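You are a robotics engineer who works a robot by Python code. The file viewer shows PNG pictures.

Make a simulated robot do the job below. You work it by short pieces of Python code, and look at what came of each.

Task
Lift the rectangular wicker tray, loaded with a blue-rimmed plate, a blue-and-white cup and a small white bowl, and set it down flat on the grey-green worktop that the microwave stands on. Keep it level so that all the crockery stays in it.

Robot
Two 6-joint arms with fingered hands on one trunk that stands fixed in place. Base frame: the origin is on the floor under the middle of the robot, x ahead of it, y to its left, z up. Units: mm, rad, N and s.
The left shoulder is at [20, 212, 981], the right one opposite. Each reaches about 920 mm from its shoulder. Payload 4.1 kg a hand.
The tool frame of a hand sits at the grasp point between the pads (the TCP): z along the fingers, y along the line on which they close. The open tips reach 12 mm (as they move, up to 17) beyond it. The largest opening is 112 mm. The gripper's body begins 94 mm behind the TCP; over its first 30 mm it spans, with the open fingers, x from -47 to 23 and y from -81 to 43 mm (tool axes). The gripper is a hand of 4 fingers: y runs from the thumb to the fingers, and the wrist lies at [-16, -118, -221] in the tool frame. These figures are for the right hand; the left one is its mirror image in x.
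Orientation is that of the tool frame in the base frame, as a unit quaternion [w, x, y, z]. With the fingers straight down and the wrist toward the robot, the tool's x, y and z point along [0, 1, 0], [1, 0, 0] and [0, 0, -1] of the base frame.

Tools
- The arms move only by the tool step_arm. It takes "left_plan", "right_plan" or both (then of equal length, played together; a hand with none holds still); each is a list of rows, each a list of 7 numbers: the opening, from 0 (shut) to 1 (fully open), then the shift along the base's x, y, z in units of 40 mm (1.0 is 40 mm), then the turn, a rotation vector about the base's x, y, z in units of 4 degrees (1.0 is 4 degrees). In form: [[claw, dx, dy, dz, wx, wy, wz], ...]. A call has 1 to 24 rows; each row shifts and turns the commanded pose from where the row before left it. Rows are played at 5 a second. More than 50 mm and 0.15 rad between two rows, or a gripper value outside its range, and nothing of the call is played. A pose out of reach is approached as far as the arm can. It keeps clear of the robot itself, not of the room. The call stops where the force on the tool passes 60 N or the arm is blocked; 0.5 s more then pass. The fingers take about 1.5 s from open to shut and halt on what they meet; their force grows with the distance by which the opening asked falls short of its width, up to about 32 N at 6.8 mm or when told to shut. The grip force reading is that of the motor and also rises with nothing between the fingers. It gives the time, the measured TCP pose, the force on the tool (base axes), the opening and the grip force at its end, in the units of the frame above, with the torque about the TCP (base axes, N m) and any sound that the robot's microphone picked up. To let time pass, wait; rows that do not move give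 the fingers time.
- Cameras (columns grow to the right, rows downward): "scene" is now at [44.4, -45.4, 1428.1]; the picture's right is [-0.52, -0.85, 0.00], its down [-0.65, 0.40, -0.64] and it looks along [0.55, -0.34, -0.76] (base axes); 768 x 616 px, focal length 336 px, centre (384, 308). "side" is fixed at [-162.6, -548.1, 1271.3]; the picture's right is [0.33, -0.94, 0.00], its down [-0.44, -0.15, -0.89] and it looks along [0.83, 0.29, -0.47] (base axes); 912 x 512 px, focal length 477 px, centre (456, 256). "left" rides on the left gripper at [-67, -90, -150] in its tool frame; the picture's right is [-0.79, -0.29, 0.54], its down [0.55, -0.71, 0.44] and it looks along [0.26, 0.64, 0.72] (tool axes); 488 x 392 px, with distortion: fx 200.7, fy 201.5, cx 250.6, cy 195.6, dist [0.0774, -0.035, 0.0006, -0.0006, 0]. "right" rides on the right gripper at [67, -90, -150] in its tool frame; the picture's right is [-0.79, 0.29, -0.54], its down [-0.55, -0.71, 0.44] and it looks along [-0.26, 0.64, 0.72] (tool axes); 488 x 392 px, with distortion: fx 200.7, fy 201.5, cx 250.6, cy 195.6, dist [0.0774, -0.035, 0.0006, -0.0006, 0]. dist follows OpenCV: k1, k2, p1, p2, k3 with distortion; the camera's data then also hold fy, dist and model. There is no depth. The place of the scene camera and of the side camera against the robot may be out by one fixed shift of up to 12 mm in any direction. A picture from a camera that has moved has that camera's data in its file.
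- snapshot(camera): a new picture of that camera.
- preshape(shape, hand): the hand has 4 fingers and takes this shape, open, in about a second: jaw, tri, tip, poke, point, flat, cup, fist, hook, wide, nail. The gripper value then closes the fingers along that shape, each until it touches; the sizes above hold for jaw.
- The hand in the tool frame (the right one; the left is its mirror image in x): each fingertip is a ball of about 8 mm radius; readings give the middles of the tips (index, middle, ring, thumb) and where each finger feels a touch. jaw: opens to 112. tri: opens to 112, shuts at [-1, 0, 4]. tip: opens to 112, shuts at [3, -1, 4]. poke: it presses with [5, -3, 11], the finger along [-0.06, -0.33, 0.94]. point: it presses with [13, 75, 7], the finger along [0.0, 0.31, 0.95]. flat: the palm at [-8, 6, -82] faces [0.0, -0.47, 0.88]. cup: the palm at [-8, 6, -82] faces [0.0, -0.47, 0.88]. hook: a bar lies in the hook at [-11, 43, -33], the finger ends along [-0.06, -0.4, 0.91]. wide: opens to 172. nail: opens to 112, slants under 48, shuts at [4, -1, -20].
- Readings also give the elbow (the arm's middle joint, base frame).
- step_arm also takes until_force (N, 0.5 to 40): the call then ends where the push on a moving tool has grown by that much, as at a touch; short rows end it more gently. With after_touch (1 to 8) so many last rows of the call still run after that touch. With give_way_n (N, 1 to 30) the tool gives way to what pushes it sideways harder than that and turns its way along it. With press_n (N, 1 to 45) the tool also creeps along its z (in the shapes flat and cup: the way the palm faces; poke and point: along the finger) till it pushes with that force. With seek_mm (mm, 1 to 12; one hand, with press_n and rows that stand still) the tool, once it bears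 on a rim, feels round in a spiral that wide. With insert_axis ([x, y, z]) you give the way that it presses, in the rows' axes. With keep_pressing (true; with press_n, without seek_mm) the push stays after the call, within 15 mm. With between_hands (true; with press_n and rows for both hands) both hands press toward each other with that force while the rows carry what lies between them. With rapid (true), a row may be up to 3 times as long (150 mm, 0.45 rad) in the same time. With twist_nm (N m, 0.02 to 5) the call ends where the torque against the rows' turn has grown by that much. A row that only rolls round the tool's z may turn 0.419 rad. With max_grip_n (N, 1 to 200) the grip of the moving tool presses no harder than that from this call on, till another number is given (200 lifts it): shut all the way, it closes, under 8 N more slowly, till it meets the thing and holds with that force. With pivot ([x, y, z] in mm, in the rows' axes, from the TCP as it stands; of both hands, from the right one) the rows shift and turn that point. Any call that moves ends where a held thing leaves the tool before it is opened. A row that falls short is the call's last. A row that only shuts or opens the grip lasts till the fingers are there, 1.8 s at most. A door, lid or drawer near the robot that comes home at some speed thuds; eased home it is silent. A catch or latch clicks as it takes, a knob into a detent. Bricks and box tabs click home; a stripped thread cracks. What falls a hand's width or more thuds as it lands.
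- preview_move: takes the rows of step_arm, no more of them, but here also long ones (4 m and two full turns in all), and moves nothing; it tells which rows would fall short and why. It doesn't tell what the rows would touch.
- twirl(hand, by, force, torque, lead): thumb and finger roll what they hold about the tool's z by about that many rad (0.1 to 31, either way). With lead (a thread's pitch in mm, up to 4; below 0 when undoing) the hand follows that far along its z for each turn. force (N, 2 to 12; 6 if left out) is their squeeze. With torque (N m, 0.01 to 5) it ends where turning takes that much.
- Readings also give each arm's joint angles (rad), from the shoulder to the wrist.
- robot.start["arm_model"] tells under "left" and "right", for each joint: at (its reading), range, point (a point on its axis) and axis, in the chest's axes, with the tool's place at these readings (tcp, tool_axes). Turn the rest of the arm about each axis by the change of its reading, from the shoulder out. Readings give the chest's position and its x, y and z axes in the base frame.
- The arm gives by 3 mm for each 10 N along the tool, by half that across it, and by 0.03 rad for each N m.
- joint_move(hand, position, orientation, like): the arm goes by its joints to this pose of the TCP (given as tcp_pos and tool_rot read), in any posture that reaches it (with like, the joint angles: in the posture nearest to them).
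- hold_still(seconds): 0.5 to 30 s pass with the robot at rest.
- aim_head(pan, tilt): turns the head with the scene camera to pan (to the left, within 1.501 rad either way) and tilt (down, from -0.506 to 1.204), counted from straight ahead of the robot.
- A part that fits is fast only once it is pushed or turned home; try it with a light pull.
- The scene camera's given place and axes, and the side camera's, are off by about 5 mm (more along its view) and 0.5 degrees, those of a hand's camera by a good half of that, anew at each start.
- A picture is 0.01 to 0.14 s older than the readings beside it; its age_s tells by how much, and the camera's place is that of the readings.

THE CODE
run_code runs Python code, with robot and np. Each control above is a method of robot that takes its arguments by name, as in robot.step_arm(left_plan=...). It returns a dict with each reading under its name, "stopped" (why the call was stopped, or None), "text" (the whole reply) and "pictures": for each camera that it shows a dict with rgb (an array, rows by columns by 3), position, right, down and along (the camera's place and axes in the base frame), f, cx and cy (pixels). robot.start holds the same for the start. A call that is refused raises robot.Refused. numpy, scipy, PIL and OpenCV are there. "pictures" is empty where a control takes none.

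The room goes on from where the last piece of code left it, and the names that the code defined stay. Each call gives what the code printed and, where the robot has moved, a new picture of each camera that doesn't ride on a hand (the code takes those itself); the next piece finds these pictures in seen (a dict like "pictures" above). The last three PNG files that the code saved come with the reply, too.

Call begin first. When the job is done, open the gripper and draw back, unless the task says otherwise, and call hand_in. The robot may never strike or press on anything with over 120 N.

Request:
begin()

```text
The code runs in /workdir/runs/start0.
t: 0.0
left_tcp_pos: [523.8, -82.2, 1106.3]
left_tool_rot: [0.0, 0.859, 0.512, 0.0]
left_contact_force: [0.4, -0.2, 0.6]
left_torque: [-0.02, -0.01, -0.02]
left_width: 111.7
left_finger_force: 0.0
left_shape: jaw
left_fingertips: [[-12.3, 63.5, 4.3], [11.4, 63.8, 5.2], [33.7, 64.5, -0.1], [-0.6, -63.3, 1.8]]
left_joint angles: [-0.782, 0.581, 0.0, 1.37, -0.525, 0.85, 0.468]
left_elbow: [188.8, 154.6, 1311.7]
right_tcp_pos: [441.1, -501.4, 1133.9]
right_tool_rot: [0.0, 0.859, 0.513, 0.0]
right_contact_force: [-0.1, -1.2, -0.3]
right_torque: [-0.03, 0.0, -0.01]
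right_width: 111.6
right_finger_force: 0.1
right_shape: jaw
right_fingertips: [[11.6, 62.8, 4.1], [-11.1, 63.8, 3.6], [-34.1, 64.7, -0.3], [-0.9, -64.2, 1.3]]
right_joint angles: [0.168, 0.009, 0.0, 1.585, -0.613, 0.892, 0.45]
right_elbow: [59.0, -345.2, 1326.6]
chest position: [0.0, 0.7, 980.9]
chest axes: [[1.0, 0.0, 0.0], [0.0, 1.0, 0.0], [0.0, 0.0, 1.0]]
head pan, tilt: [-0.548, 0.871]
at 0 s; pictures: scene, side
```

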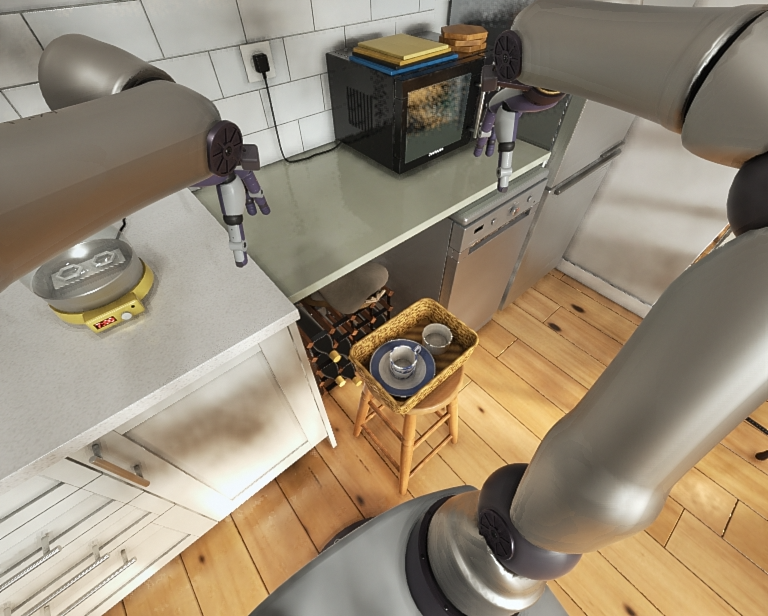

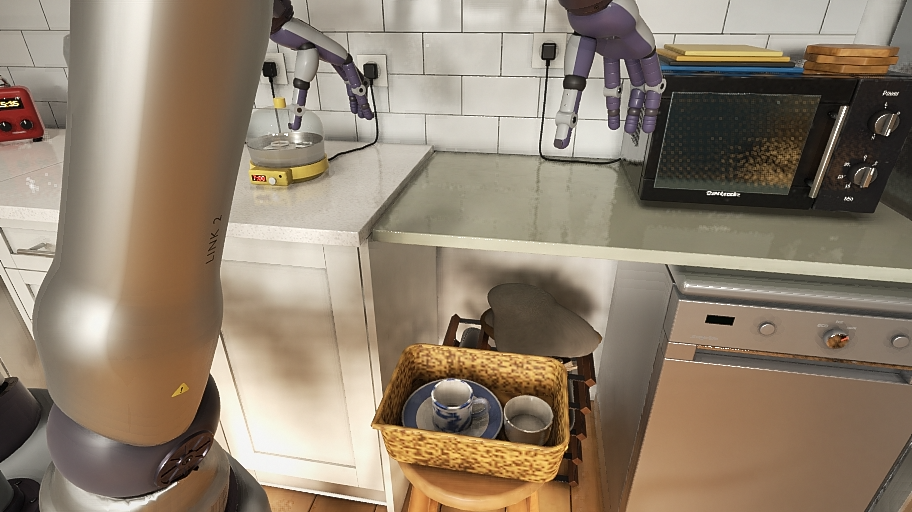

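```python
import numpy as np, cv2
from PIL import Image
print(robot.start.keys())
print(robot.start['arm_model'])
P={}
for c in ['scene','side','left','right']:
    r=robot.snapshot(camera=c)
    P[c]=r['pictures'][c]
    print(c,{k:v for k,v in P[c].items() if k!='rgb'})
def crop(p,box,s,name):
    im=Image.fromarray(p['rgb']).crop(box)
    im=im.resize((int(im.width*s),int(im.height*s)),Image.BICUBIC); im.save(name)
crop(P['scene'],(330,270,510,450),5,'a.png')
crop(P['side'],(350,320,610,512),4,'b.png')
Image.fromarray(np.hstack([P['left']['rgb'],P['right']['rgb']])).resize((1952,784)).save('c.png')
```

```text
dict_keys(['stopped', 'text', 't', 'left_tcp_pos', 'left_tool_rot', 'left_contact_force', 'left_torque', 'left_width', 'left_finger_force', 'left_shape', 'left_fingertips', 'left_joint angles', 'left_elbow', 'right_tcp_pos', 'right_tool_rot', 'right_contact_force', 'right_torque', 'right_width', 'right_finger_force', 'right_shape', 'right_fingertips', 'right_joint angles', 'right_elbow', 'chest position', 'chest axes', 'head pan, tilt', 'pictures', 'arm_model'])
{'left': {'at': [-0.78243, 0.58154, 0.0, 1.36921, -0.52517, 0.84928, 0.46845], 'range': [[-2.25147, 2.25147], [-1.46608, 2.05949], [0.0, 0.0], [0.03491, 2.56563], [-2.86234, 2.86234], [-2.00713, 2.00713], [-3.00197, 3.00197]], 'point': [[20.0, 156.6, -151.4], [20.0, 211.9, 0.0], [63.5, 203.3, 102.5], [186.5, 156.2, 330.2], [255.3, 92.2, 354.0], [427.5, -11.2, 347.3], [464.5, -31.3, 291.5]], 'axis': [[0.0, 0.3429, 0.9394], [0.705, 0.6662, -0.2432], [0.0, 0.0, 0.0], [0.705, 0.6662, -0.2432], [-0.6586, 0.7422, 0.124], [0.7419, 0.6129, 0.2719], [-0.5295, 0.2868, 0.7984]], 'slides': [False, False, False, False, False, False, False], 'tcp': [523.6, -82.0, 126.0], 'tool_axes': [[0.4762, 0.8793, 0.0], [0.8793,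 -0.4762, 0.0004], [0.0003, -0.0002, -1.0]]}, 'right': {'at': [0.16703, 0.0089, 0.0, 1.58528, -0.61191, 0.89256, 0.45047], 'range': [[-2.25147, 2.25147], [-1.46608, 2.05949], [0.0, 0.0], [0.03491, 2.56563], [-2.86234, 2.86234], [-2.00713, 2.00713], [-3.00197, 3.00197]], 'point': [[20.0, -156.6, -151.4], [20.0, -211.9, 0.0], [21.0, -250.4, 104.8], [59.1, -345.6, 347.1], [148.5, -371.5, 374.0], [329.1, -459.7, 375.3], [366.1, -479.7, 319.4]], 'axis': [[0.0, 0.3429, -0.9394], [0.1662, 0.9263, 0.3381], [0.0, 0.0, 0.0], [0.1662, 0.9263, 0.3381], [0.9858, -0.1481, -0.079], [0.1228, 0.9573, -0.2619], [0.5294, -0.2864, -0.7986]], 'slides': [False, False, False, False, False, False, False], 'tcp': [440.9, -501.4, 154.0], 'tool_axes': [[0.476, 0.8795, 0.0001], [0.8795, -0.4759, 0.0001], [0.0002, 0.0001, -1.0]]}}
scene {'position': array([  44.4,  -45.4, 1428.1]), 'right': array([-0.5205, -0.8538,  0.    ]), 'down': array([-0.653 ,  0.3981, -0.6444]), 'along': array([ 0.5502, -0.3354, -0.7647]), 'f': 336.0, 'cx': 384.0, 'cy': 308.0, 'age_s': 0.112}
side {'position': array([-162.6, -548.1, 1271.3]), 'right': array([ 0.3327, -0.943 ,  0.    ]), 'down': array([-0.4386, -0.1547, -0.8853]), 'along': array([ 0.8348,  0.2945, -0.4651]), 'f': 476.9, 'cx': 456.0, 'cy': 256.0, 'age_s': 0.128}
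left {'position': array([ 412.4,  -98.6, 1256.7]), 'right': array([-0.6295, -0.5598, -0.5389]), 'down': array([-0.3604,  0.8247, -0.4357]), 'along': array([ 0.6883, -0.08  , -0.7209]), 'f': 200.7, 'cx': 250.6, 'cy': 195.6, 'fy': 201.5, 'dist': array([ 0.0774, -0.035 ,  0.0006, -0.0006,  0.    ]), 'model': 'radial', 'age_s': 0.129}
right {'position': array([ 393.9, -401.4, 1285.5]), 'right': array([-0.125 , -0.8332,  0.5385]), 'down': array([-0.8886, -0.1475, -0.4344]), 'along': array([ 0.4414, -0.5329, -0.7219]), 'f': 200.7, 'cx': 250.6, 'cy': 195.6, 'fy': 201.5, 'dist': array([ 0.0774, -0.035 ,  0.0006, -0.0006,  0.    ]), 'model': 'radial', 'age_s': 0.113}
at 0 s; pictures: a.png, b.png, c.png
```

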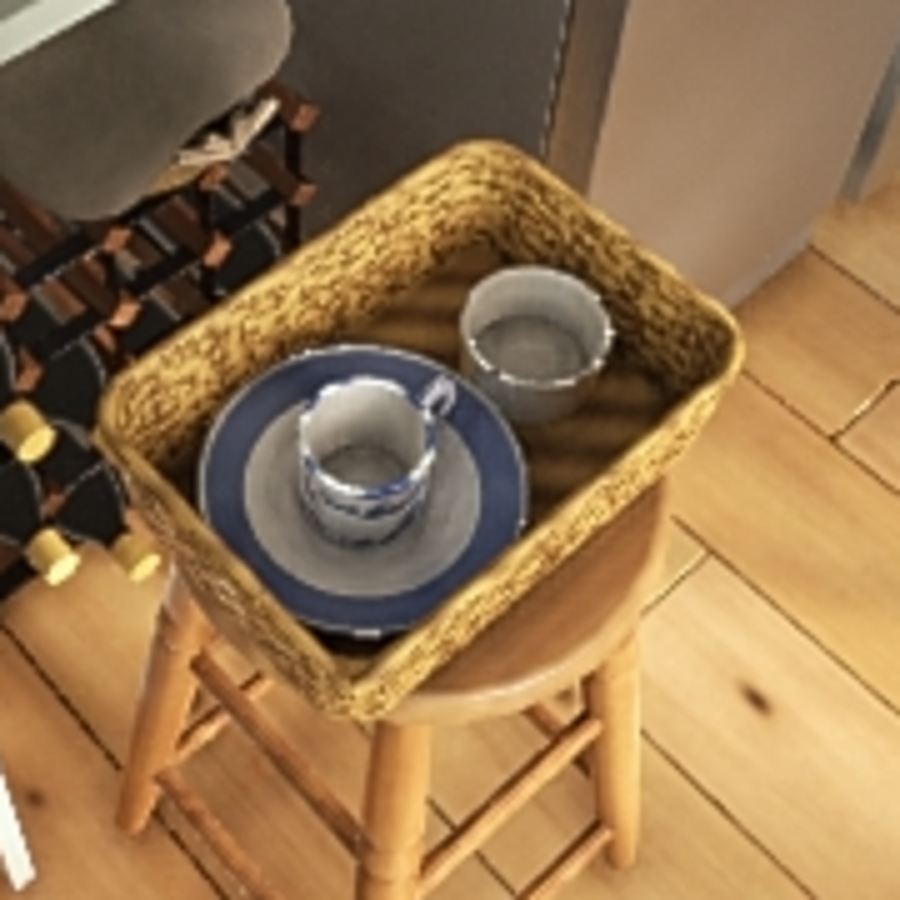

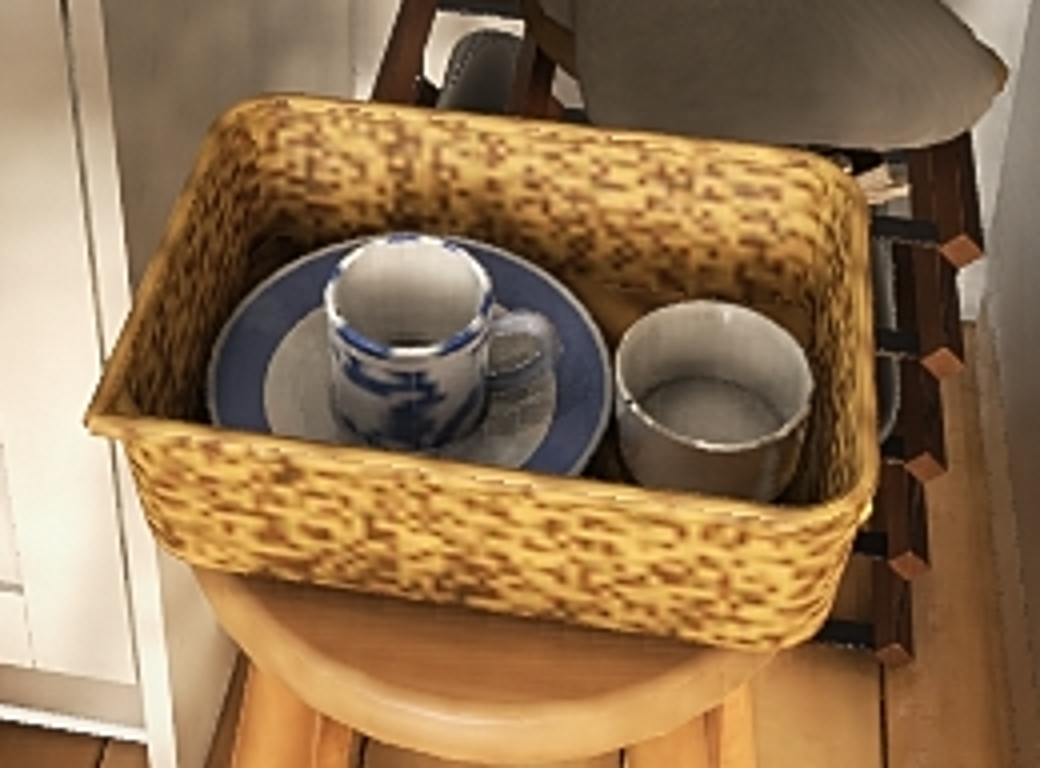

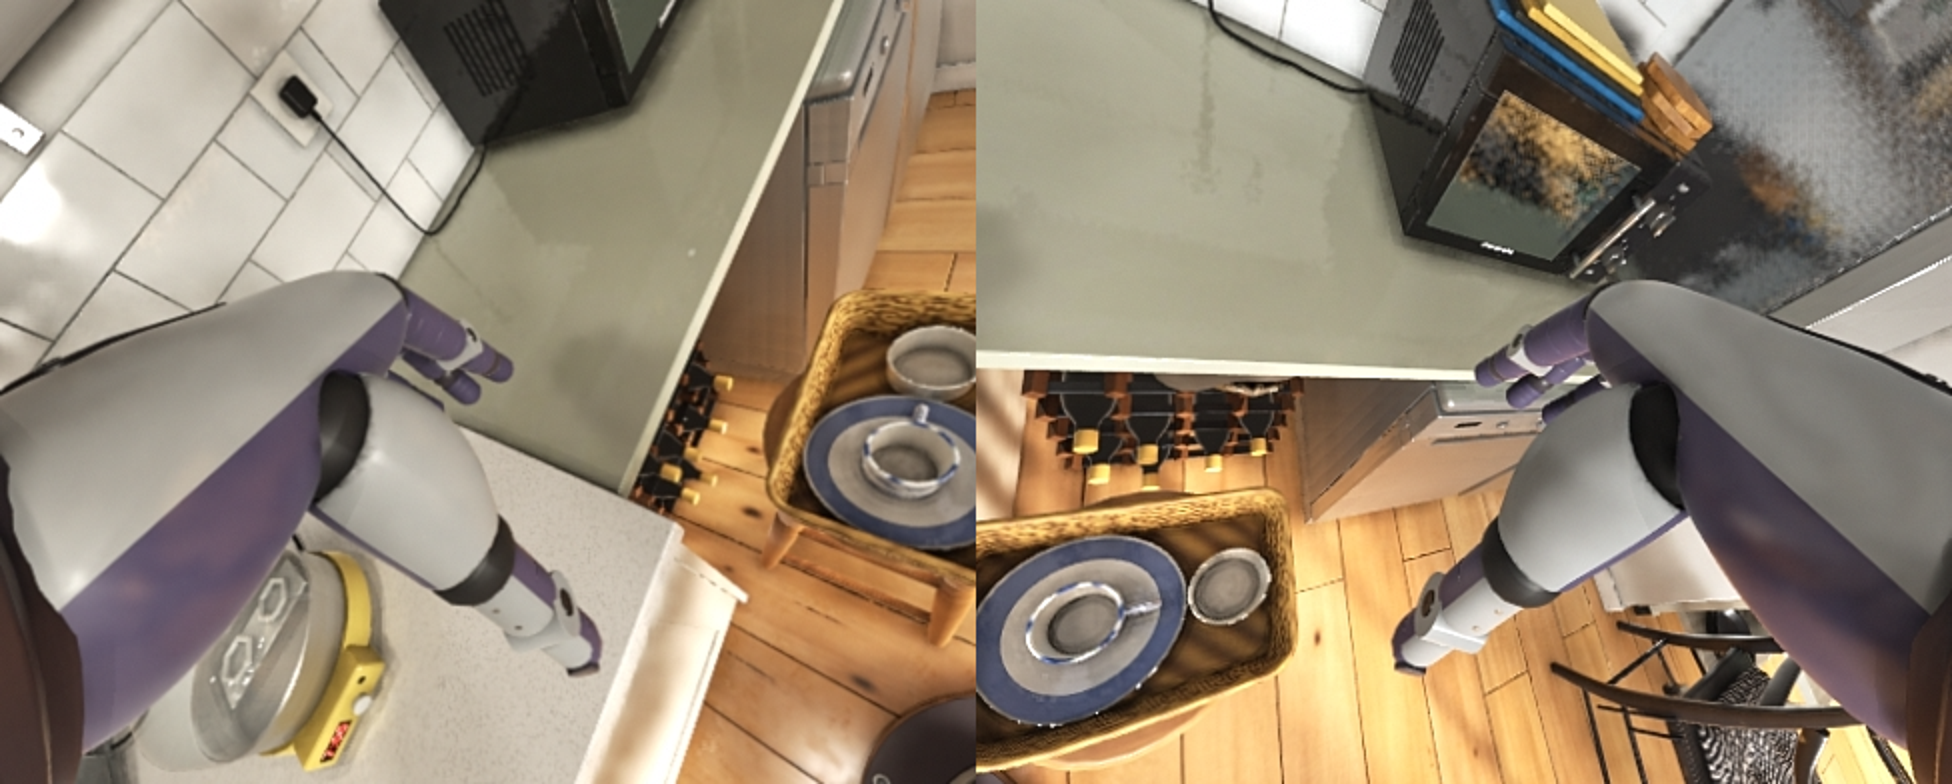

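```python
def ray(p,uv):
    u,v=uv
    if 'dist' in p:
        K=np.array([[p['f'],0,p['cx']],[0,p['fy'],p['cy']],[0,0,1]])
        x,y=cv2.undistortPoints(np.array([[[u,v]]],float),K,np.array(p['dist']))[0,0]
    else:
        x=(u-p['cx'])/p['f'];y=(v-p['cy'])/p['f']
    d=x*np.array(p['right'])+y*np.array(p['down'])+np.array(p['along'])
    return np.array(p['position'],float),d/np.linalg.norm(d)
def tri(*obs):
    A=np.zeros((3,3));b=np.zeros(3);R=[]
    for p,uv in obs:
        o,d=ray(p,uv);M=np.eye(3)-np.outer(d,d);A+=M;b+=M@o;R.append((o,M))
    X=np.linalg.solve(A,b)
    return X.round(1),[round(float(np.linalg.norm(M@(X-o))),1) for o,M in R]
def onz(p,uv,z):
    o,d=ray(p,uv);return (o+d*(z-o[2])/d[2]).round(1)
def proj(p,X):
    X=np.atleast_2d(np.array(X,float))-p['position']
    c=np.stack([X@p['right'],X@p['down'],X@p['along']],1)
    x=c[:,0]/c[:,2];y=c[:,1]/c[:,2]
    if 'dist' in p:
        k1,k2,p1,p2,k3=p['dist'];r2=x*x+y*y;f=1+k1*r2+k2*r2*r2
        x,y=x*f+2*p1*x*y+p2*(r2+2*x*x),y*f+p1*(r2+2*y*y)+2*p2*x*y
    return np.stack([x*p['f']+p['cx'],y*p.get('fy',p['f'])+p['cy']],1)
S,D,L,R=P['scene'],P['side'],P['left'],P['right']
print('FL',tri((S,(351,352)),(D,(411,345))))
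print('FR',tri((S,(427,298.6)),(D,(562.5,361))))
print('NR',tri((S,(478.4,339)),(D,(565,446))))
print('NL',tri((S,(401,413)),(D,(372,425))))
print('cup',tri((S,(330+367/5,270+437/5)),(D,(350+410/4,320+293/4)),(L,(910/2,457/2)),(R,((1075-976)/2,622/2))))
print('bowl',tri((S,(330+537/5,270+326/5)),(D,(350+714/4,320+375/4)),(R,((1230-976)/2,586/2))))
print('plate',tri((S,(330+364/5,270+490/5)),(D,(350+410/4,320+380/4))))
print('worktop front-left',tri((S,(290,297)),(D,(374,231)),(L,(622/2,490/2))))
print('white counter corner',tri((S,(297,309)),(D,(359,233)),(L,(676/2,520/2))))
print('microwave FL bottom',tri((S,(400,174)),(D,(640,203)),(L,(627/2,103/2)),(R,((1405-976)/2,233/2))))
crop(S,(150,100,570,350),3,'a.png')
crop(D,(330,100,912,300),2.5,'b.png')
```

```text
FL (array([ 496.3, -220.9,  691. ]), [4.1, 4.1])
FR (array([ 547.2, -501.8,  688.4]), [5.5, 5.5])
NR (array([ 357.6, -533.6,  687.2]), [4.7, 4.7])
NL (array([ 294.5, -243.3,  689.4]), [6.1, 6.1])
cup (array([ 422.3, -328.4,  669.5]), [6.1, 6.9, 7.3, 5.0])
bowl (array([ 443.5, -462. ,  648.6]), [4.1, 4.3, 6.7])
plate (array([ 418.5, -333.7,  622.4]), [3.8, 3.8])
worktop front-left (array([ 567.5, -121.5,  887.6]), [3.9, 2.6, 5.4])
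white counter corner (array([ 511.8, -121.6,  906.8]), [2.4, 4.0, 3.5])
microwave FL bottom (array([ 868.1, -600.2,  899.7]), [5.1, 2.1, 1.4, 6.5])
at 0 s; pictures: a.png, b.png
```

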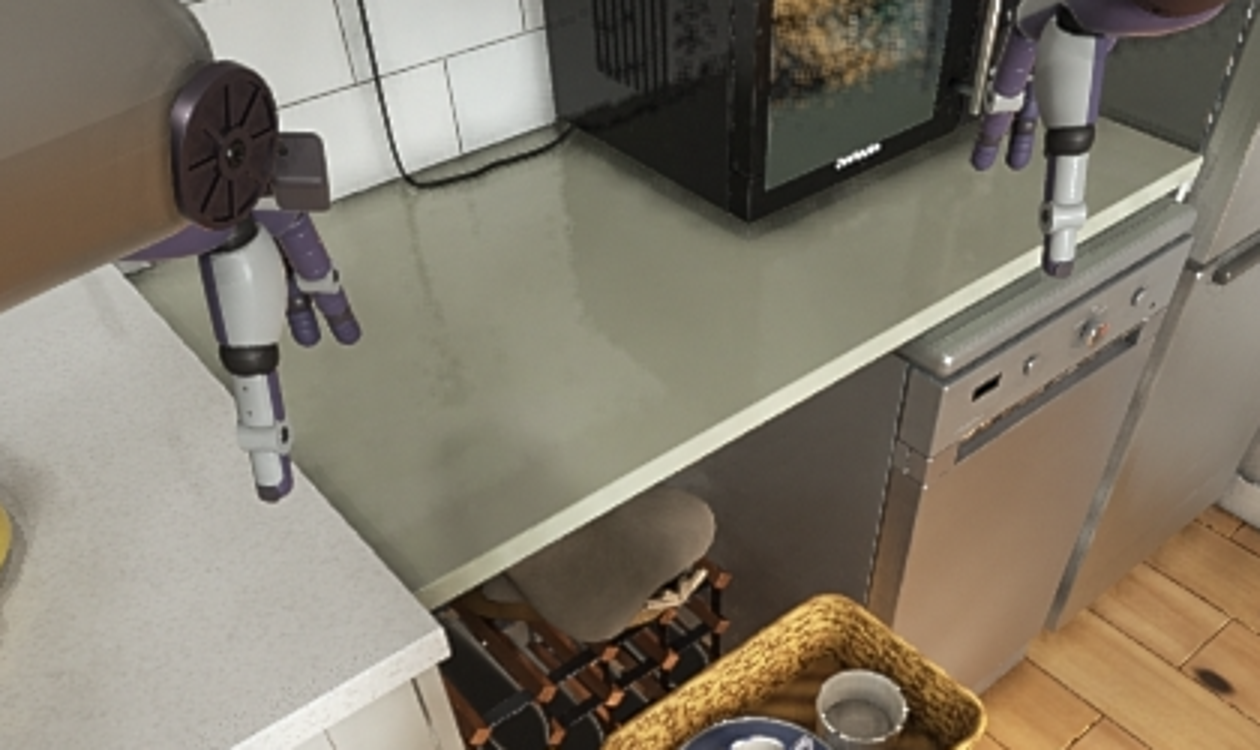

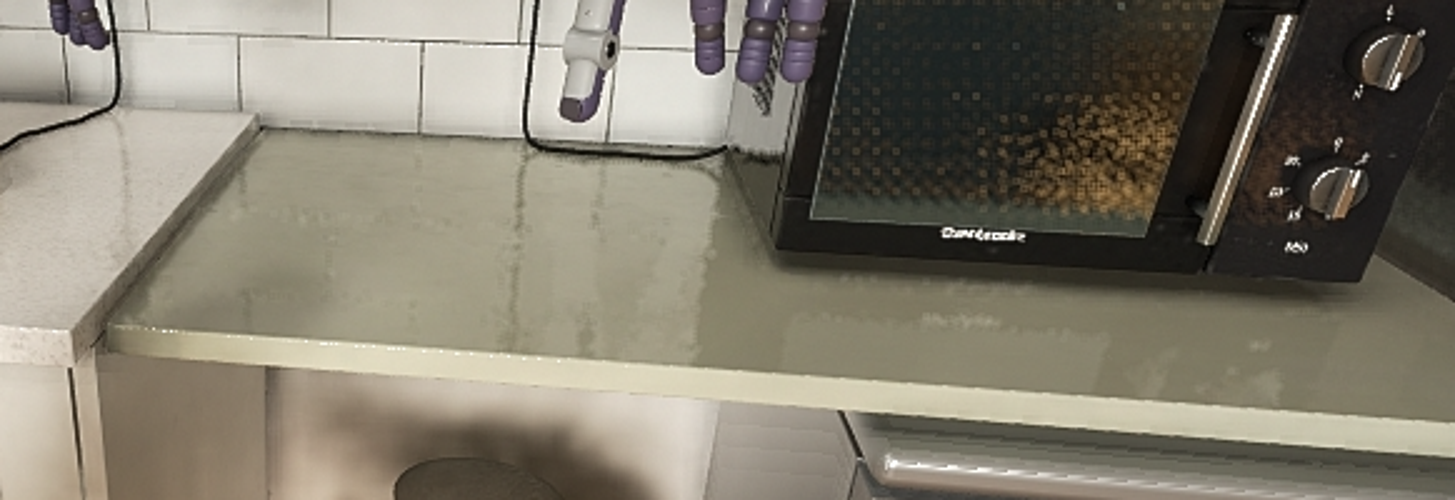

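```python
sb=lambda u,v:(330+u/2.5,100+v/2.5)
sa=lambda u,v:(150+u/3,100+v/3)
for n,uv in [('front l',(110,324)),('front m',(800,377)),('front r',(1455,420)),('back l',(260,129)),('back m',(725,148)),('mw fl',(778,255)),('mw fr',(1362,285))]:
    print(n,onz(D,sb(*uv),888))
for n,uv in [('front l',(412,592)),('front m',(800,382)),('front r',(1198,157)),('back',(330,205)),('back m',(555,122)),('mw fl',(750,226)),('left',(130,275)),('cord',(415,185))]:
    print(n,onz(S,sa(*uv),888))
for n,uv in [('white edge near',(440,627)),('white edge far',(112,265)),('white front',(235,748))]:
    print(n,onz(S,sa(*uv),907))
print(robot.start['text'])
```

```text
front l [ 576.1 -119.6  888. ]
front m [ 657.9 -621.7  888. ]
front r [  735.4 -1028.7   888. ]
back l [1130.8  -22.7  888. ]
back m [1231.8 -545.9  888. ]
mw fl [ 902.3 -605.   888. ]
mw fr [  991.5 -1062.9   888. ]
front l [ 567.4 -119.7  888. ]
front m [ 625.6 -500.5  888. ]
front r [  735.7 -1134.5   888. ]
back [1146.4 -247.4  888. ]
back m [1202.2 -543.4  888. ]
mw fl [ 873.4 -609.8  888. ]
left [1113.1  -34.2  888. ]
cord [1141.  -341.8  888. ]
white edge near [ 509.  -121.7  907. ]
white edge far [1103.2  -23.4  907. ]
white front [483.4  22.  907. ]
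t: 0.0
left_tcp_pos: [523.8, -82.2, 1106.3]
left_tool_rot: [0.0, 0.859, 0.512, 0.0]
left_contact_force: [0.4, -0.2, 0.6]
left_torque: [-0.02, -0.01, -0.02]
left_width: 111.7
left_finger_force: 0.0
left_shape: jaw
left_fingertips: [[-12.3, 63.5, 4.3], [11.4, 63.8, 5.2], [33.7, 64.5, -0.1], [-0.6, -63.3, 1.8]]
left_joint angles: [-0.782, 0.581, 0.0, 1.37, -0.525, 0.85, 0.468]
left_elbow: [188.8, 154.6, 1311.7]
right_tcp_pos: [441.1, -501.4, 1133.9]
right_tool_rot: [0.0, 0.859, 0.513, 0.0]
right_contact_force: [-0.1, -1.2, -0.3]
right_torque: [-0.03, 0.0, -0.01]
right_width: 111.6
right_finger_force: 0.1
right_shape: jaw
right_fingertips: [[11.6, 62.8, 4.1], [-11.1, 63.8, 3.6], [-34.1, 64.7, -0.3], [-0.9, -64.2, 1.3]]
right_joint angles: [0.168, 0.009, 0.0, 1.585, -0.613, 0.892, 0.45]
right_elbow: [59.0, -345.2, 1326.6]
chest position: [0.0, 0.7, 980.9]
chest axes: [[1.0, 0.0, 0.0], [0.0, 1.0, 0.0], [0.0, 0.0, 1.0]]
head pan, tilt: [-0.548, 0.871]
at 0 s; pictures: none, as the robot has not moved
```

```python
from scipy.spatial.transform import Rotation as Ro
from scipy.optimize import least_squares
AM=robot.start['arm_model'];CH=np.array([0,0.7,980.9])
def fk(h,q,pts=False):
    m=AM[h];Rm=np.eye(3);t=np.zeros(3);PP=[]
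    for i in range(7):
        p=np.array(m['point'][i]);a=np.array(m['axis'][i])
        PP.append(Rm@p+t+CH)
        if np.linalg.norm(a)<.5: continue
        r=Ro.from_rotvec(a/np.linalg.norm(a)*(q[i]-m['at'][i])).as_matrix()
        t=Rm@(p-r@p)+t;Rm=Rm@r
    pos=Rm@np.array(m['tcp'])+t+CH;rot=Rm@np.array(m['tool_axes']).T
    return (pos,rot,np.array(PP)) if pts else (pos,rot)
IDX=[0,1,3,4,5,6]
def ik(h,pos,rot,q0):
    rg=np.array(AM[h]['range'])[IDX]
    def full(x):
        q=np.zeros(7);q[IDX]=x;return q
    def f(x):
        p,r=fk(h,full(x));return np.r_[p-pos,200*Ro.from_matrix(r@rot.T).as_rotvec()]
    s=least_squares(f,np.clip(np.array(q0)[IDX],rg[:,0]+1e-4,rg[:,1]-1e-4),bounds=(rg[:,0],rg[:,1]),max_nfev=60)
    return full(s.x),np.linalg.norm(s.fun)
def q2m(q): return Ro.from_quat([q[1],q[2],q[3],q[0]]).as_matrix()
def m2q(m):
    x,y,z,w=Ro.from_matrix(m).as_quat();return [w,x,y,z]
def grot(yaw,th,fl):
    # yaw: direction of tray depth axis n ; y along t ; th tilt forward ; fl: fingers lean toward +t
    n=np.array([np.cos(yaw),np.sin(yaw),0]);t=np.array([np.sin(yaw),-np.cos(yaw),0]);up=np.array([0,0,1.])
    dn=-up*np.cos(fl)+t*np.sin(fl); y=t*np.cos(fl)+up*np.sin(fl)
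    z=dn*np.cos(th)+n*np.sin(th); x=np.cross(y,z)
    return np.stack([x,y,z],1)
d2r=np.pi/180
np.set_printoptions(precision=2,suppress=True,linewidth=160)
yaw=11*d2r;tt=np.array([np.sin(yaw),-np.cos(yaw),0])
for th in [15,30,45]:
  for h,s in [('left',-1),('right',1)]:
    q=robot.start[h+'_joint angles']
    for nm,c in [('pre',(424,-375,780)),('pick',(424,-375,665)),('up',(424,-375,1000)),('over',(730,-290,1000)),('put',(730,-290,953)),('ret',(730,-290,1050))]:
        pos=np.array(c)+s*143*tt
        q,e=ik(h,pos,grot(yaw,th*d2r,-s*8*d2r),q)
        pp=fk(h,q,True)[2]
        print(th,h,nm,q,round(e,1),'elbow',pp[3].round(),'wrist',pp[5].round())
```

```text
15 left pre [-0.91  1.02  0.    1.93  0.09 -0.34 -0.71] 0.0 elbow [ 228.   19. 1224.] wrist [328. -98. 979.]
15 left pick [-0.84  1.3   0.    1.89  0.   -0.57 -0.67] 0.0 elbow [ 265.  -23. 1137.] wrist [328. -98. 864.]
15 left up [-0.99  0.63  0.    1.83 -0.47  0.16 -0.08] 0.0 elbow [ 157.  112. 1314.] wrist [ 328.  -98. 1199.]
15 left over [-0.53  1.29  0.    0.19  0.16  1.08 -1.02] 19.4 elbow [ 337.   60. 1108.] wrist [ 607.   -5. 1187.]
15 left put [-0.51  1.35  0.    0.18  0.18  1.06 -1.05] 11.0 elbow [ 344.   57. 1085.] wrist [ 618.   -9. 1146.]
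15 left ret [-0.56  1.23  0.    0.19  0.14  1.09 -0.98] 30.1 elbow [ 328.   63. 1132.] wrist [ 593.   -1. 1228.]
15 right pre [ 0.65  0.47  0.    2.22 -2.25  0.51  2.93] 0.0 elbow [ 180. -433. 1236.] wrist [ 363. -443. 1004.]
15 right pick [ 0.71  0.75  0.    2.08 -2.36  0.58  3.  ] 18.1 elbow [ 233. -467. 1152.] wrist [ 385. -451.  900.]
15 right up [ 0.29  0.11  0.    1.97 -1.07  0.74  1.85] 0.0 elbow [  94. -358. 1317.] wrist [ 363. -443. 1224.]
15 right over [ 0.02  1.07  0.    0.39 -0.83  1.24  1.49] 25.1 elbow [ 364. -267. 1117.] wrist [ 633. -350. 1207.]
15 right put [ 0.04  1.13  0.    0.39 -0.83  1.22  1.5 ] 16.0 elbow [ 372. -269. 1095.] wrist [ 646. -353. 1167.]
15 right ret [-0.01  1.01  0.    0.39 -0.85  1.26  1.47] 36.6 elbow [ 354. -265. 1139.] wrist [ 618. -346. 1247.]
30 left pre [-1.01  1.07  0.    1.95  0.48 -0.57 -1.12] 0.0 elbow [ 204.   -9. 1220.] wrist [ 274. -111.  961.]
30 left pick [-0.96  1.36  0.    1.9   0.31 -0.79 -0.98] 0.0 elbow [ 234.  -58. 1126.] wrist [ 274. -111.  846.]
30 left up [-0.9   0.64  0.    1.68  2.19 -0.24 -3.  ] 3.3 elbow [ 177.  123. 1308.] wrist [ 271. -111. 1178.]
30 left over [-0.48  0.91  0.    1.2   1.88  0.01 -3.  ] 75.7 elbow [ 301.  142. 1218.] wrist [ 494.  -30. 1105.]
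30 left put [-0.56  1.1   0.    0.84  0.06  0.51 -1.11] 0.0 elbow [ 316.   85. 1171.] wrist [ 580.  -26. 1134.]
30 left ret [-0.6   1.18  0.    0.37 -0.    0.91 -1.03] 0.0 elbow [ 315.   60. 1153.] wrist [ 580.  -26. 1231.]
30 right pre [ 0.55  0.49  0.    2.01  0.86 -0.41 -0.03] 0.0 elbow [ 197. -419. 1236.] wrist [ 311. -449.  978.]
30 right pick [ 0.59  0.8   0.    2.02  0.46 -0.65  0.38] 0.0 elbow [ 262. -445. 1145.] wrist [ 311. -449.  863.]
30 right up [ 0.63  0.05  0.    1.82  2.5  -0.42 -1.8 ] 0.0 elbow [  65. -369. 1317.] wrist [ 311. -449. 1198.]
30 right over [ 0.2   0.98  0.    0.29  2.5  -1.15 -1.81] 0.0 elbow [ 344. -333. 1124.] wrist [ 617. -364. 1198.]
30 right put [ 0.22  0.94  0.    0.55  2.44 -0.97 -1.68] 0.0 elbow [ 333. -343. 1137.] wrist [ 617. -364. 1151.]
30 right ret [ 0.18  1.01  0.    0.1   2.53 -1.26 -1.89] 9.6 elbow [ 349. -324. 1119.] wrist [ 605. -362. 1240.]
45 left pre [-0.8   1.14  0.    2.17 -2.86  1.04  1.93] 0.0 elbow [ 267.   17. 1183.] wrist [ 228. -125.  930.]
45 left pick [-0.76  1.45  0.    2.02 -2.86  1.2   1.94] 10.1 elbow [ 291.  -26. 1078.] wrist [ 221. -138.  818.]
45 left up [-0.95  0.64  0.    2.13 -2.43  0.57  1.56] 0.0 elbow [ 166.  115. 1311.] wrist [ 228. -125. 1150.]
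45 left over [-0.43  0.95  0.    1.25 -2.61 -0.07  1.31] 1.3 elbow [ 315.  148. 1202.] wrist [ 534.  -41. 1151.]
45 left put [-0.42  1.02  0.    1.23 -2.86 -0.03  1.55] 9.5 elbow [ 327.  142. 1183.] wrist [ 534.  -51. 1111.]
45 left ret [-0.43  0.92  0.    1.11 -2.86 -0.22  1.57] 5.4 elbow [ 309.  153. 1210.] wrist [ 534.  -33. 1196.]
45 right pre [ 0.59  0.54  0.    2.26  0.19 -0.75  0.74] 0.0 elbow [ 205. -431. 1221.] wrist [ 268. -452.  940.]
45 right pick [ 0.68  0.87  0.    2.17  0.07 -0.98  0.81] 0.0 elbow [ 260. -466. 1114.] wrist [ 268. -452.  825.]
45 right up [ 0.76  0.01  0.    2.05  2.71  0.01 -1.9 ] 3.6 elbow [  48. -364. 1321.] wrist [ 270. -447. 1160.]
45 right over [ 0.23  0.74  0.    0.89  2.34 -0.64 -1.37] 0.0 elbow [ 292. -356. 1193.] wrist [ 574. -367. 1160.]
45 right put [ 0.25  0.78  0.    0.97  2.23 -0.56 -1.25] 0.0 elbow [ 298. -360. 1181.] wrist [ 574. -367. 1113.]
45 right ret [ 0.21  0.73  0.    0.77  2.43 -0.76 -1.5 ] 0.0 elbow [ 290. -351. 1199.] wrist [ 574. -367. 1210.]
at 0 s; pictures: none, as the robot has not moved
```

```python
def rotm(a,t):
    K=np.array([[0,-a[2],a[1]],[a[2],0,-a[0]],[-a[1],a[0],0]]);return np.eye(3)+np.sin(t)*K+(1-np.cos(t))*K@K
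MM={h:dict(p=np.array(AM[h]['point'])[IDX],a=np.array([np.array(a)/np.linalg.norm(a) for a in np.array(AM[h]['axis'])[IDX]]),at=np.array(AM[h]['at'])[IDX],rg=np.array(AM[h]['range'])[IDX],tcp=np.array(AM[h]['tcp']),T=Ro.from_matrix(np.array(AM[h]['tool_axes']).T).as_matrix()) for h in AM}
def fk6(h,q):
    m=MM[h];Rm=np.eye(3);t=np.zeros(3);PP=[];AA=[]
    for i in range(6):
        p=m['p'][i];a=m['a'][i];PP.append(Rm@p+t+CH);AA.append(Rm@a)
        r=rotm(a,q[i]-m['at'][i]);t=Rm@(p-r@p)+t;Rm=Rm@r
    return Rm@m['tcp']+t+CH,Rm@m['T'],np.array(PP),np.array(AA)
WT={h:MM[h]['T'].T@(MM[h]['p'][4]-MM[h]['tcp']) for h in MM}
HA={h:MM[h]['T'].T@MM[h]['a'][5] for h in MM}
print(WT,HA)
def ikw(h,W,q):
    q=np.array(q,float)
    for it in range(30):
        _,_,PP,AA=fk6(h,q);e=W-PP[4]
        if np.linalg.norm(e)<.2: break
        J=np.cross(AA[:3],PP[4]-PP[:3]).T
        d=np.linalg.solve(J.T@J+100*np.eye(3),J.T@e);q[:3]+=np.clip(d,-.4,.4)
    return q,np.linalg.norm(e),PP,AA
def ikall(h,pos,rot,q,sign=None):
    q,e,PP,AA=ikw(h,pos+rot@WT[h],q)
    # wrist angles (z-y-z like)
    q0=q.copy();q0[3:]=0
    _,R0,_,A0=fk6(h,q0)
    a=A0[3];b=A0[4];c=np.cross(a,b);B=np.stack([c*-1,b,a],1)
    if np.linalg.det(B)<0:B[:,0]*=-1
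    M=B.T@rot@R0.T@B
    s=np.sign(A0[5]@a)
    al=np.arctan2(M[1,2],M[0,2]);be=np.arccos(np.clip(M[2,2],-1,1));ga=np.arctan2(M[2,1],-M[2,0])
    wr=lambda x:(x+np.pi)%(2*np.pi)-np.pi
    sol=[np.r_[q[:3],al,be,s*ga],np.r_[q[:3],wr(al+np.pi),-be,wr(s*(ga+np.pi))]]
    return sol,e,PP
for h in MM:
    q=MM[h]['at'];p,r,_,_=fk6(h,q);print(ikall(h,p,r,q+.1)[0],q)
def path(way,step=25):
    out=[np.array(way[0],float)]
    for a,b in zip(way[:-1],way[1:]):
        a=np.array(a,float);b=np.array(b,float);n=max(1,int(np.ceil(max(np.linalg.norm((b-a)[:3])/step,abs(b[3]-a[3])/3))))
        out+=[a+(b-a)*k/n for k in range(1,n+1)]
    return out
def evalp(h,th,fl,way,ret=False,half=143):
    s=-1 if h=='left' else 1;q=MM[h]['at'].copy();Q=[];E=[]
    for w in path(way):
        y=w[3]*d2r;pos=w[:3]+s*half*np.array([np.sin(y),-np.cos(y),0])
        sol,e,PP=ikall(h,pos,grot(y,th*d2r,fl*d2r),q);q=sol[0];Q.append(sol);E.append(e)
    Q=np.array(Q);res=[]
    for k in range(2):
        U=np.unwrap(Q[:,k],axis=0);rg=MM[h]['rg']
        res.append((round(min((U-rg[:,0]).min(),(rg[:,1]-U).min()),2),U))
    k=int(res[1][0]>res[0][0])
    if ret: return Q,res
    return dict(err=round(max(E),1),sing=round(abs(Q[:,0,4]).min(),2),elb=round(Q[:,0,2].min(),2),marg=(res[0][0],res[1][0]))
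way=[(424,-375,665,11),(424,-375,1000,11),(730,-290,1000,10),(730,-290,953,10)]
for h,fl in [('left',8),('right',-8)]:
    for th in range(10,80,10): print(h,th,evalp(h,th,fl,way))
```

```text
{'left': array([  16.49, -118.14, -221.35]), 'right': array([ -16.5 , -118.15, -221.32])} {'left': array([ 0. , -0.6, -0.8]), 'right': array([-0. ,  0.6,  0.8])}
[array([-0.79,  0.58,  1.35, -0.52,  0.87,  0.46]), array([-0.79,  0.58,  1.35,  2.62, -0.87, -2.68])] [-0.78  0.58  1.37 -0.53  0.85  0.47]
[array([ 0.16,  0.01,  1.56, -0.61,  0.91,  0.45]), array([ 0.16,  0.01,  1.56,  2.53, -0.91, -2.69])] [ 0.17  0.01  1.59 -0.61  0.89  0.45]
left 10 {'err': np.float64(162.7), 'sing': np.float64(0.09), 'elb': np.float64(0.24), 'marg': (np.float64(-2.78), np.float64(-0.29))}
left 20 {'err': np.float64(121.9), 'sing': np.float64(0.03), 'elb': np.float64(-0.0), 'marg': (np.float64(-5.27), np.float64(-2.13))}
left 30 {'err': np.float64(0.2), 'sing': np.float64(0.01), 'elb': np.float64(0.66), 'marg': (np.float64(-0.25), np.float64(-1.3))}
left 40 {'err': np.float64(0.2), 'sing': np.float64(0.01), 'elb': np.float64(1.1), 'marg': (np.float64(-4.0), np.float64(-0.86))}
left 50 {'err': np.float64(0.2), 'sing': np.float64(0.03), 'elb': np.float64(1.01), 'marg': (np.float64(-6.48), np.float64(-3.34))}
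left 60 {'err': np.float64(0.1), 'sing': np.float64(0.24), 'elb': np.float64(1.36), 'marg': (np.float64(-0.41), np.float64(0.32))}
left 70 {'err': np.float64(0.0), 'sing': np.float64(0.51), 'elb': np.float64(1.46), 'marg': (np.float64(-0.33), np.float64(0.31))}
right 10 {'err': np.float64(117.6), 'sing': np.float64(0.54), 'elb': np.float64(0.57), 'marg': (np.float64(-0.01), np.float64(0.39))}
right 20 {'err': np.float64(50.1), 'sing': np.float64(0.41), 'elb': np.float64(0.4), 'marg': (np.float64(-1.79), np.float64(0.33))}
right 30 {'err': np.float64(0.2), 'sing': np.float64(0.26), 'elb': np.float64(0.86), 'marg': (np.float64(-1.44), np.float64(0.31))}
right 40 {'err': np.float64(0.0), 'sing': np.float64(0.06), 'elb': np.float64(1.24), 'marg': (np.float64(-1.0), np.float64(0.27))}
right 50 {'err': np.float64(0.1), 'sing': np.float64(0.02), 'elb': np.float64(1.46), 'marg': (np.float64(-1.71), np.float64(0.24))}
right 60 {'err': np.float64(0.0), 'sing': np.float64(0.33), 'elb': np.float64(1.55), 'marg': (np.float64(-1.15), np.float64(0.26))}
right 70 {'err': np.float64(0.0), 'sing': np.float64(0.53), 'elb': np.float64(1.59), 'marg': (np.float64(-0.74), np.float64(0.25))}
at 0 s; pictures: none, as the robot has not moved
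```

```python
def wristvec(h,th,fl,w,half=143):
    s=-1 if h=='left' else 1
    y=w[3]*d2r;pos=np.array(w[:3])+s*half*np.array([np.sin(y),-np.cos(y),0])
    sol,e,PP=ikall(h,pos,grot(y,th*d2r,fl*d2r),MM[h]['at'])
    q=sol[0];return np.array([q[4]*np.cos(q[3]),q[4]*np.sin(q[3])]),e,q
for h,fl,ths in [('left',8,[25,35,45,55]),('right',-8,[25,30,35])]:
  for th in ths:
    print(h,th)
    for w in [(424,-375,665,11),(424,-375,780,11),(424,-375,890,11),(424,-375,1000,11),(520,-350,1000,11),(620,-320,1000,11),(720,-290,1000,10),(720,-290,953,10)]:
        print('  ',w,[tuple(wristvec(h,th,fl,np.array(w)+d)[0].round(2).tolist()) for d in [(0,0,0,0),(0,0,0,15),(0,0,0,-15),(0,-60,0,0),(0,60,0,0)]])
```

```text
left 25
   (424, -375, 665, 11) [(-0.85, -0.16), (-0.78, -0.52), (-0.63, 0.16), (-0.7, -0.2), (-0.97, -0.09)]
   (424, -375, 780, 11) [(-0.63, -0.19), (-0.56, -0.51), (-0.45, 0.12), (-0.5, -0.22), (-0.74, -0.13)]
   (424, -375, 890, 11) [(-0.34, -0.21), (-0.28, -0.51), (-0.19, 0.09), (-0.24, -0.24), (-0.41, -0.16)]
   (424, -375, 1000, 11) [(-0.01, -0.23), (0.04, -0.52), (0.11, 0.06), (0.06, -0.26), (-0.06, -0.19)]
   (520, -350, 1000, 11) [(0.1, -0.12), (0.05, -0.41), (0.3, 0.15), (0.16, -0.16), (0.06, -0.07)]
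   (620, -320, 1000, 11) [(0.28, -0.02), (0.14, -0.3), (0.59, 0.24), (0.36, -0.06), (0.24, 0.03)]
   (720, -290, 1000, 10) [(0.66, 0.09), (0.35, -0.19), (0.81, 0.33), (0.99, 0.04), (0.58, 0.13)]
   (720, -290, 953, 10) [(0.5, 0.1), (0.22, -0.17), (0.85, 0.34), (0.68, 0.05), (0.44, 0.14)]
left 35
   (424, -375, 665, 11) [(-0.99, -0.34), (-0.76, -0.72), (-0.88, 0.07), (-0.82, -0.38), (-1.15, -0.28)]
   (424, -375, 780, 11) [(-0.78, -0.36), (-0.57, -0.7), (-0.69, 0.02), (-0.63, -0.39), (-0.91, -0.31)]
   (424, -375, 890, 11) [(-0.49, -0.37), (-0.32, -0.69), (-0.43, -0.02), (-0.38, -0.4), (-0.59, -0.33)]
   (424, -375, 1000, 11) [(-0.16, -0.38), (-0.03, -0.68), (-0.11, -0.05), (-0.08, -0.41), (-0.22, -0.34)]
   (520, -350, 1000, 11) [(-0.1, -0.25), (-0.07, -0.57), (0.05, 0.06), (-0.02, -0.29), (-0.15, -0.2)]
   (620, -320, 1000, 11) [(0.05, -0.13), (-0.02, -0.44), (0.29, 0.16), (0.12, -0.18), (0.01, -0.07)]
   (720, -290, 1000, 10) [(0.32, -0.01), (0.13, -0.31), (0.79, 0.28), (0.43, -0.06), (0.27, 0.05)]
   (720, -290, 953, 10) [(0.19, 0.01), (0.01, -0.29), (0.67, 0.28), (0.29, -0.04), (0.15, 0.06)]
left 45
   (424, -375, 665, 11) [(-1.1, -0.55), (-0.71, -0.91), (-1.12, -0.04), (-0.91, -0.57), (-1.29, -0.5)]
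   (424, -375, 780, 11) [(-0.9, -0.55), (-0.55, -0.88), (-0.93, -0.1), (-0.74, -0.57), (-1.06, -0.52)]
   (424, -375, 890, 11) [(-0.63, -0.54), (-0.34, -0.86), (-0.66, -0.14), (-0.5, -0.56), (-0.75, -0.51)]
   (424, -375, 1000, 11) [(-0.31, -0.54), (-0.09, -0.85), (-0.33, -0.17), (-0.22, -0.56), (-0.38, -0.5)]
   (520, -350, 1000, 11) [(-0.29, -0.38), (-0.18, -0.72), (-0.2, -0.02), (-0.21, -0.42), (-0.36, -0.32)]
   (620, -320, 1000, 11) [(-0.18, -0.23), (-0.19, -0.58), (0.0, 0.1), (-0.11, -0.28), (-0.23, -0.17)]
   (720, -290, 1000, 10) [(0.04, -0.09), (-0.08, -0.42), (0.37, 0.22), (0.12, -0.14), (-0.01, -0.02)]
   (720, -290, 953, 10) [(-0.08, -0.07), (-0.2, -0.41), (0.24, 0.23), (-0.0, -0.13), (-0.13, -0.0)]
left 55
   (424, -375, 665, 11) [(-1.16, -0.76), (-0.64, -1.09), (-1.33, -0.16), (-0.97, -0.76), (-1.36, -0.74)]
   (424, -375, 780, 11) [(-0.99, -0.75), (-0.53, -1.06), (-1.17, -0.22), (-0.83, -0.75), (-1.17, -0.74)]
   (424, -375, 890, 11) [(-0.75, -0.72), (-0.36, -1.02), (-0.9, -0.25), (-0.62, -0.73), (-0.89, -0.7)]
   (424, -375, 1000, 11) [(-0.46, -0.69), (-0.16, -1.0), (-0.57, -0.28), (-0.36, -0.71), (-0.55, -0.66)]
   (520, -350, 1000, 11) [(-0.49, -0.51), (-0.3, -0.87), (-0.46, -0.09), (-0.4, -0.55), (-0.57, -0.45)]
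   (620, -320, 1000, 11) [(-0.42, -0.32), (-0.35, -0.71), (-0.27, 0.06), (-0.34, -0.38), (-0.48, -0.25)]
   (720, -290, 1000, 10) [(-0.23, -0.15), (-0.3, -0.53), (0.03, 0.19), (-0.16, -0.22), (-0.28, -0.08)]
   (720, -290, 953, 10) [(-0.35, -0.13), (-0.41, -0.51), (-0.07, 0.21), (-0.27, -0.2), (-0.39, -0.06)]
right 25
   (424, -375, 665, 11) [(-0.68, -0.37), (-0.58, -0.18), (-0.71, -0.58), (-0.57, -0.27), (-0.76, -0.49)]
   (424, -375, 780, 11) [(-0.42, -0.42), (-0.34, -0.24), (-0.42, -0.62), (-0.33, -0.32), (-0.47, -0.53)]
   (424, -375, 890, 11) [(-0.1, -0.48), (-0.04, -0.3), (-0.08, -0.67), (-0.04, -0.37), (-0.12, -0.59)]
   (424, -375, 1000, 11) [(0.25, -0.56), (0.29, -0.37), (0.27, -0.75), (0.29, -0.45), (0.24, -0.67)]
   (520, -350, 1000, 11) [(0.33, -0.64), (0.37, -0.46), (0.35, -0.83), (0.37, -0.56), (0.31, -0.73)]
   (620, -320, 1000, 11) [(0.47, -0.72), (0.54, -0.54), (0.47, -0.9), (0.52, -0.65), (0.44, -0.79)]
   (720, -290, 1000, 10) [(0.77, -0.84), (0.94, -0.68), (0.68, -1.0), (0.86, -0.8), (0.7, -0.88)]
   (720, -290, 953, 10) [(0.61, -0.78), (0.83, -0.63), (0.57, -0.94), (0.74, -0.74), (0.57, -0.83)]
right 30
   (424, -375, 665, 11) [(-0.79, -0.29), (-0.66, -0.09), (-0.85, -0.53), (-0.66, -0.19), (-0.89, -0.42)]
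   (424, -375, 780, 11) [(-0.53, -0.35), (-0.43, -0.15), (-0.56, -0.58), (-0.43, -0.24), (-0.6, -0.48)]
   (424, -375, 890, 11) [(-0.2, -0.41), (-0.13, -0.21), (-0.21, -0.63), (-0.13, -0.3), (-0.24, -0.54)]
   (424, -375, 1000, 11) [(0.15, -0.49), (0.21, -0.29), (0.16, -0.71), (0.2, -0.37), (0.14, -0.62)]
   (520, -350, 1000, 11) [(0.22, -0.59), (0.28, -0.39), (0.23, -0.8), (0.27, -0.49), (0.2, -0.69)]
   (620, -320, 1000, 11) [(0.35, -0.66), (0.43, -0.47), (0.35, -0.86), (0.4, -0.59), (0.33, -0.74)]
   (720, -290, 1000, 10) [(0.59, -0.76), (0.83, -0.59), (0.53, -0.95), (0.7, -0.71), (0.54, -0.82)]
   (720, -290, 953, 10) [(0.46, -0.72), (0.63, -0.53), (0.43, -0.91), (0.54, -0.66), (0.42, -0.78)]
right 35
   (424, -375, 665, 11) [(-0.9, -0.21), (-0.73, 0.0), (-0.98, -0.48), (-0.75, -0.1), (-1.02, -0.35)]
   (424, -375, 780, 11) [(-0.65, -0.28), (-0.51, -0.06), (-0.7, -0.54), (-0.53, -0.16), (-0.74, -0.42)]
   (424, -375, 890, 11) [(-0.32, -0.34), (-0.22, -0.13), (-0.34, -0.59), (-0.24, -0.22), (-0.36, -0.48)]
   (424, -375, 1000, 11) [(0.05, -0.42), (0.12, -0.2), (0.05, -0.67), (0.1, -0.3), (0.03, -0.57)]
   (520, -350, 1000, 11) [(0.11, -0.53), (0.19, -0.31), (0.12, -0.77), (0.16, -0.43), (0.09, -0.64)]
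   (620, -320, 1000, 11) [(0.23, -0.61), (0.32, -0.4), (0.23, -0.84), (0.28, -0.53), (0.21, -0.7)]
   (720, -290, 1000, 10) [(0.44, -0.7), (0.62, -0.49), (0.4, -0.91), (0.52, -0.63), (0.4, -0.77)]
   (720, -290, 953, 10) [(0.32, -0.67), (0.46, -0.46), (0.29, -0.88), (0.38, -0.6), (0.28, -0.73)]
at 0 s; pictures: none, as the robot has not moved
```

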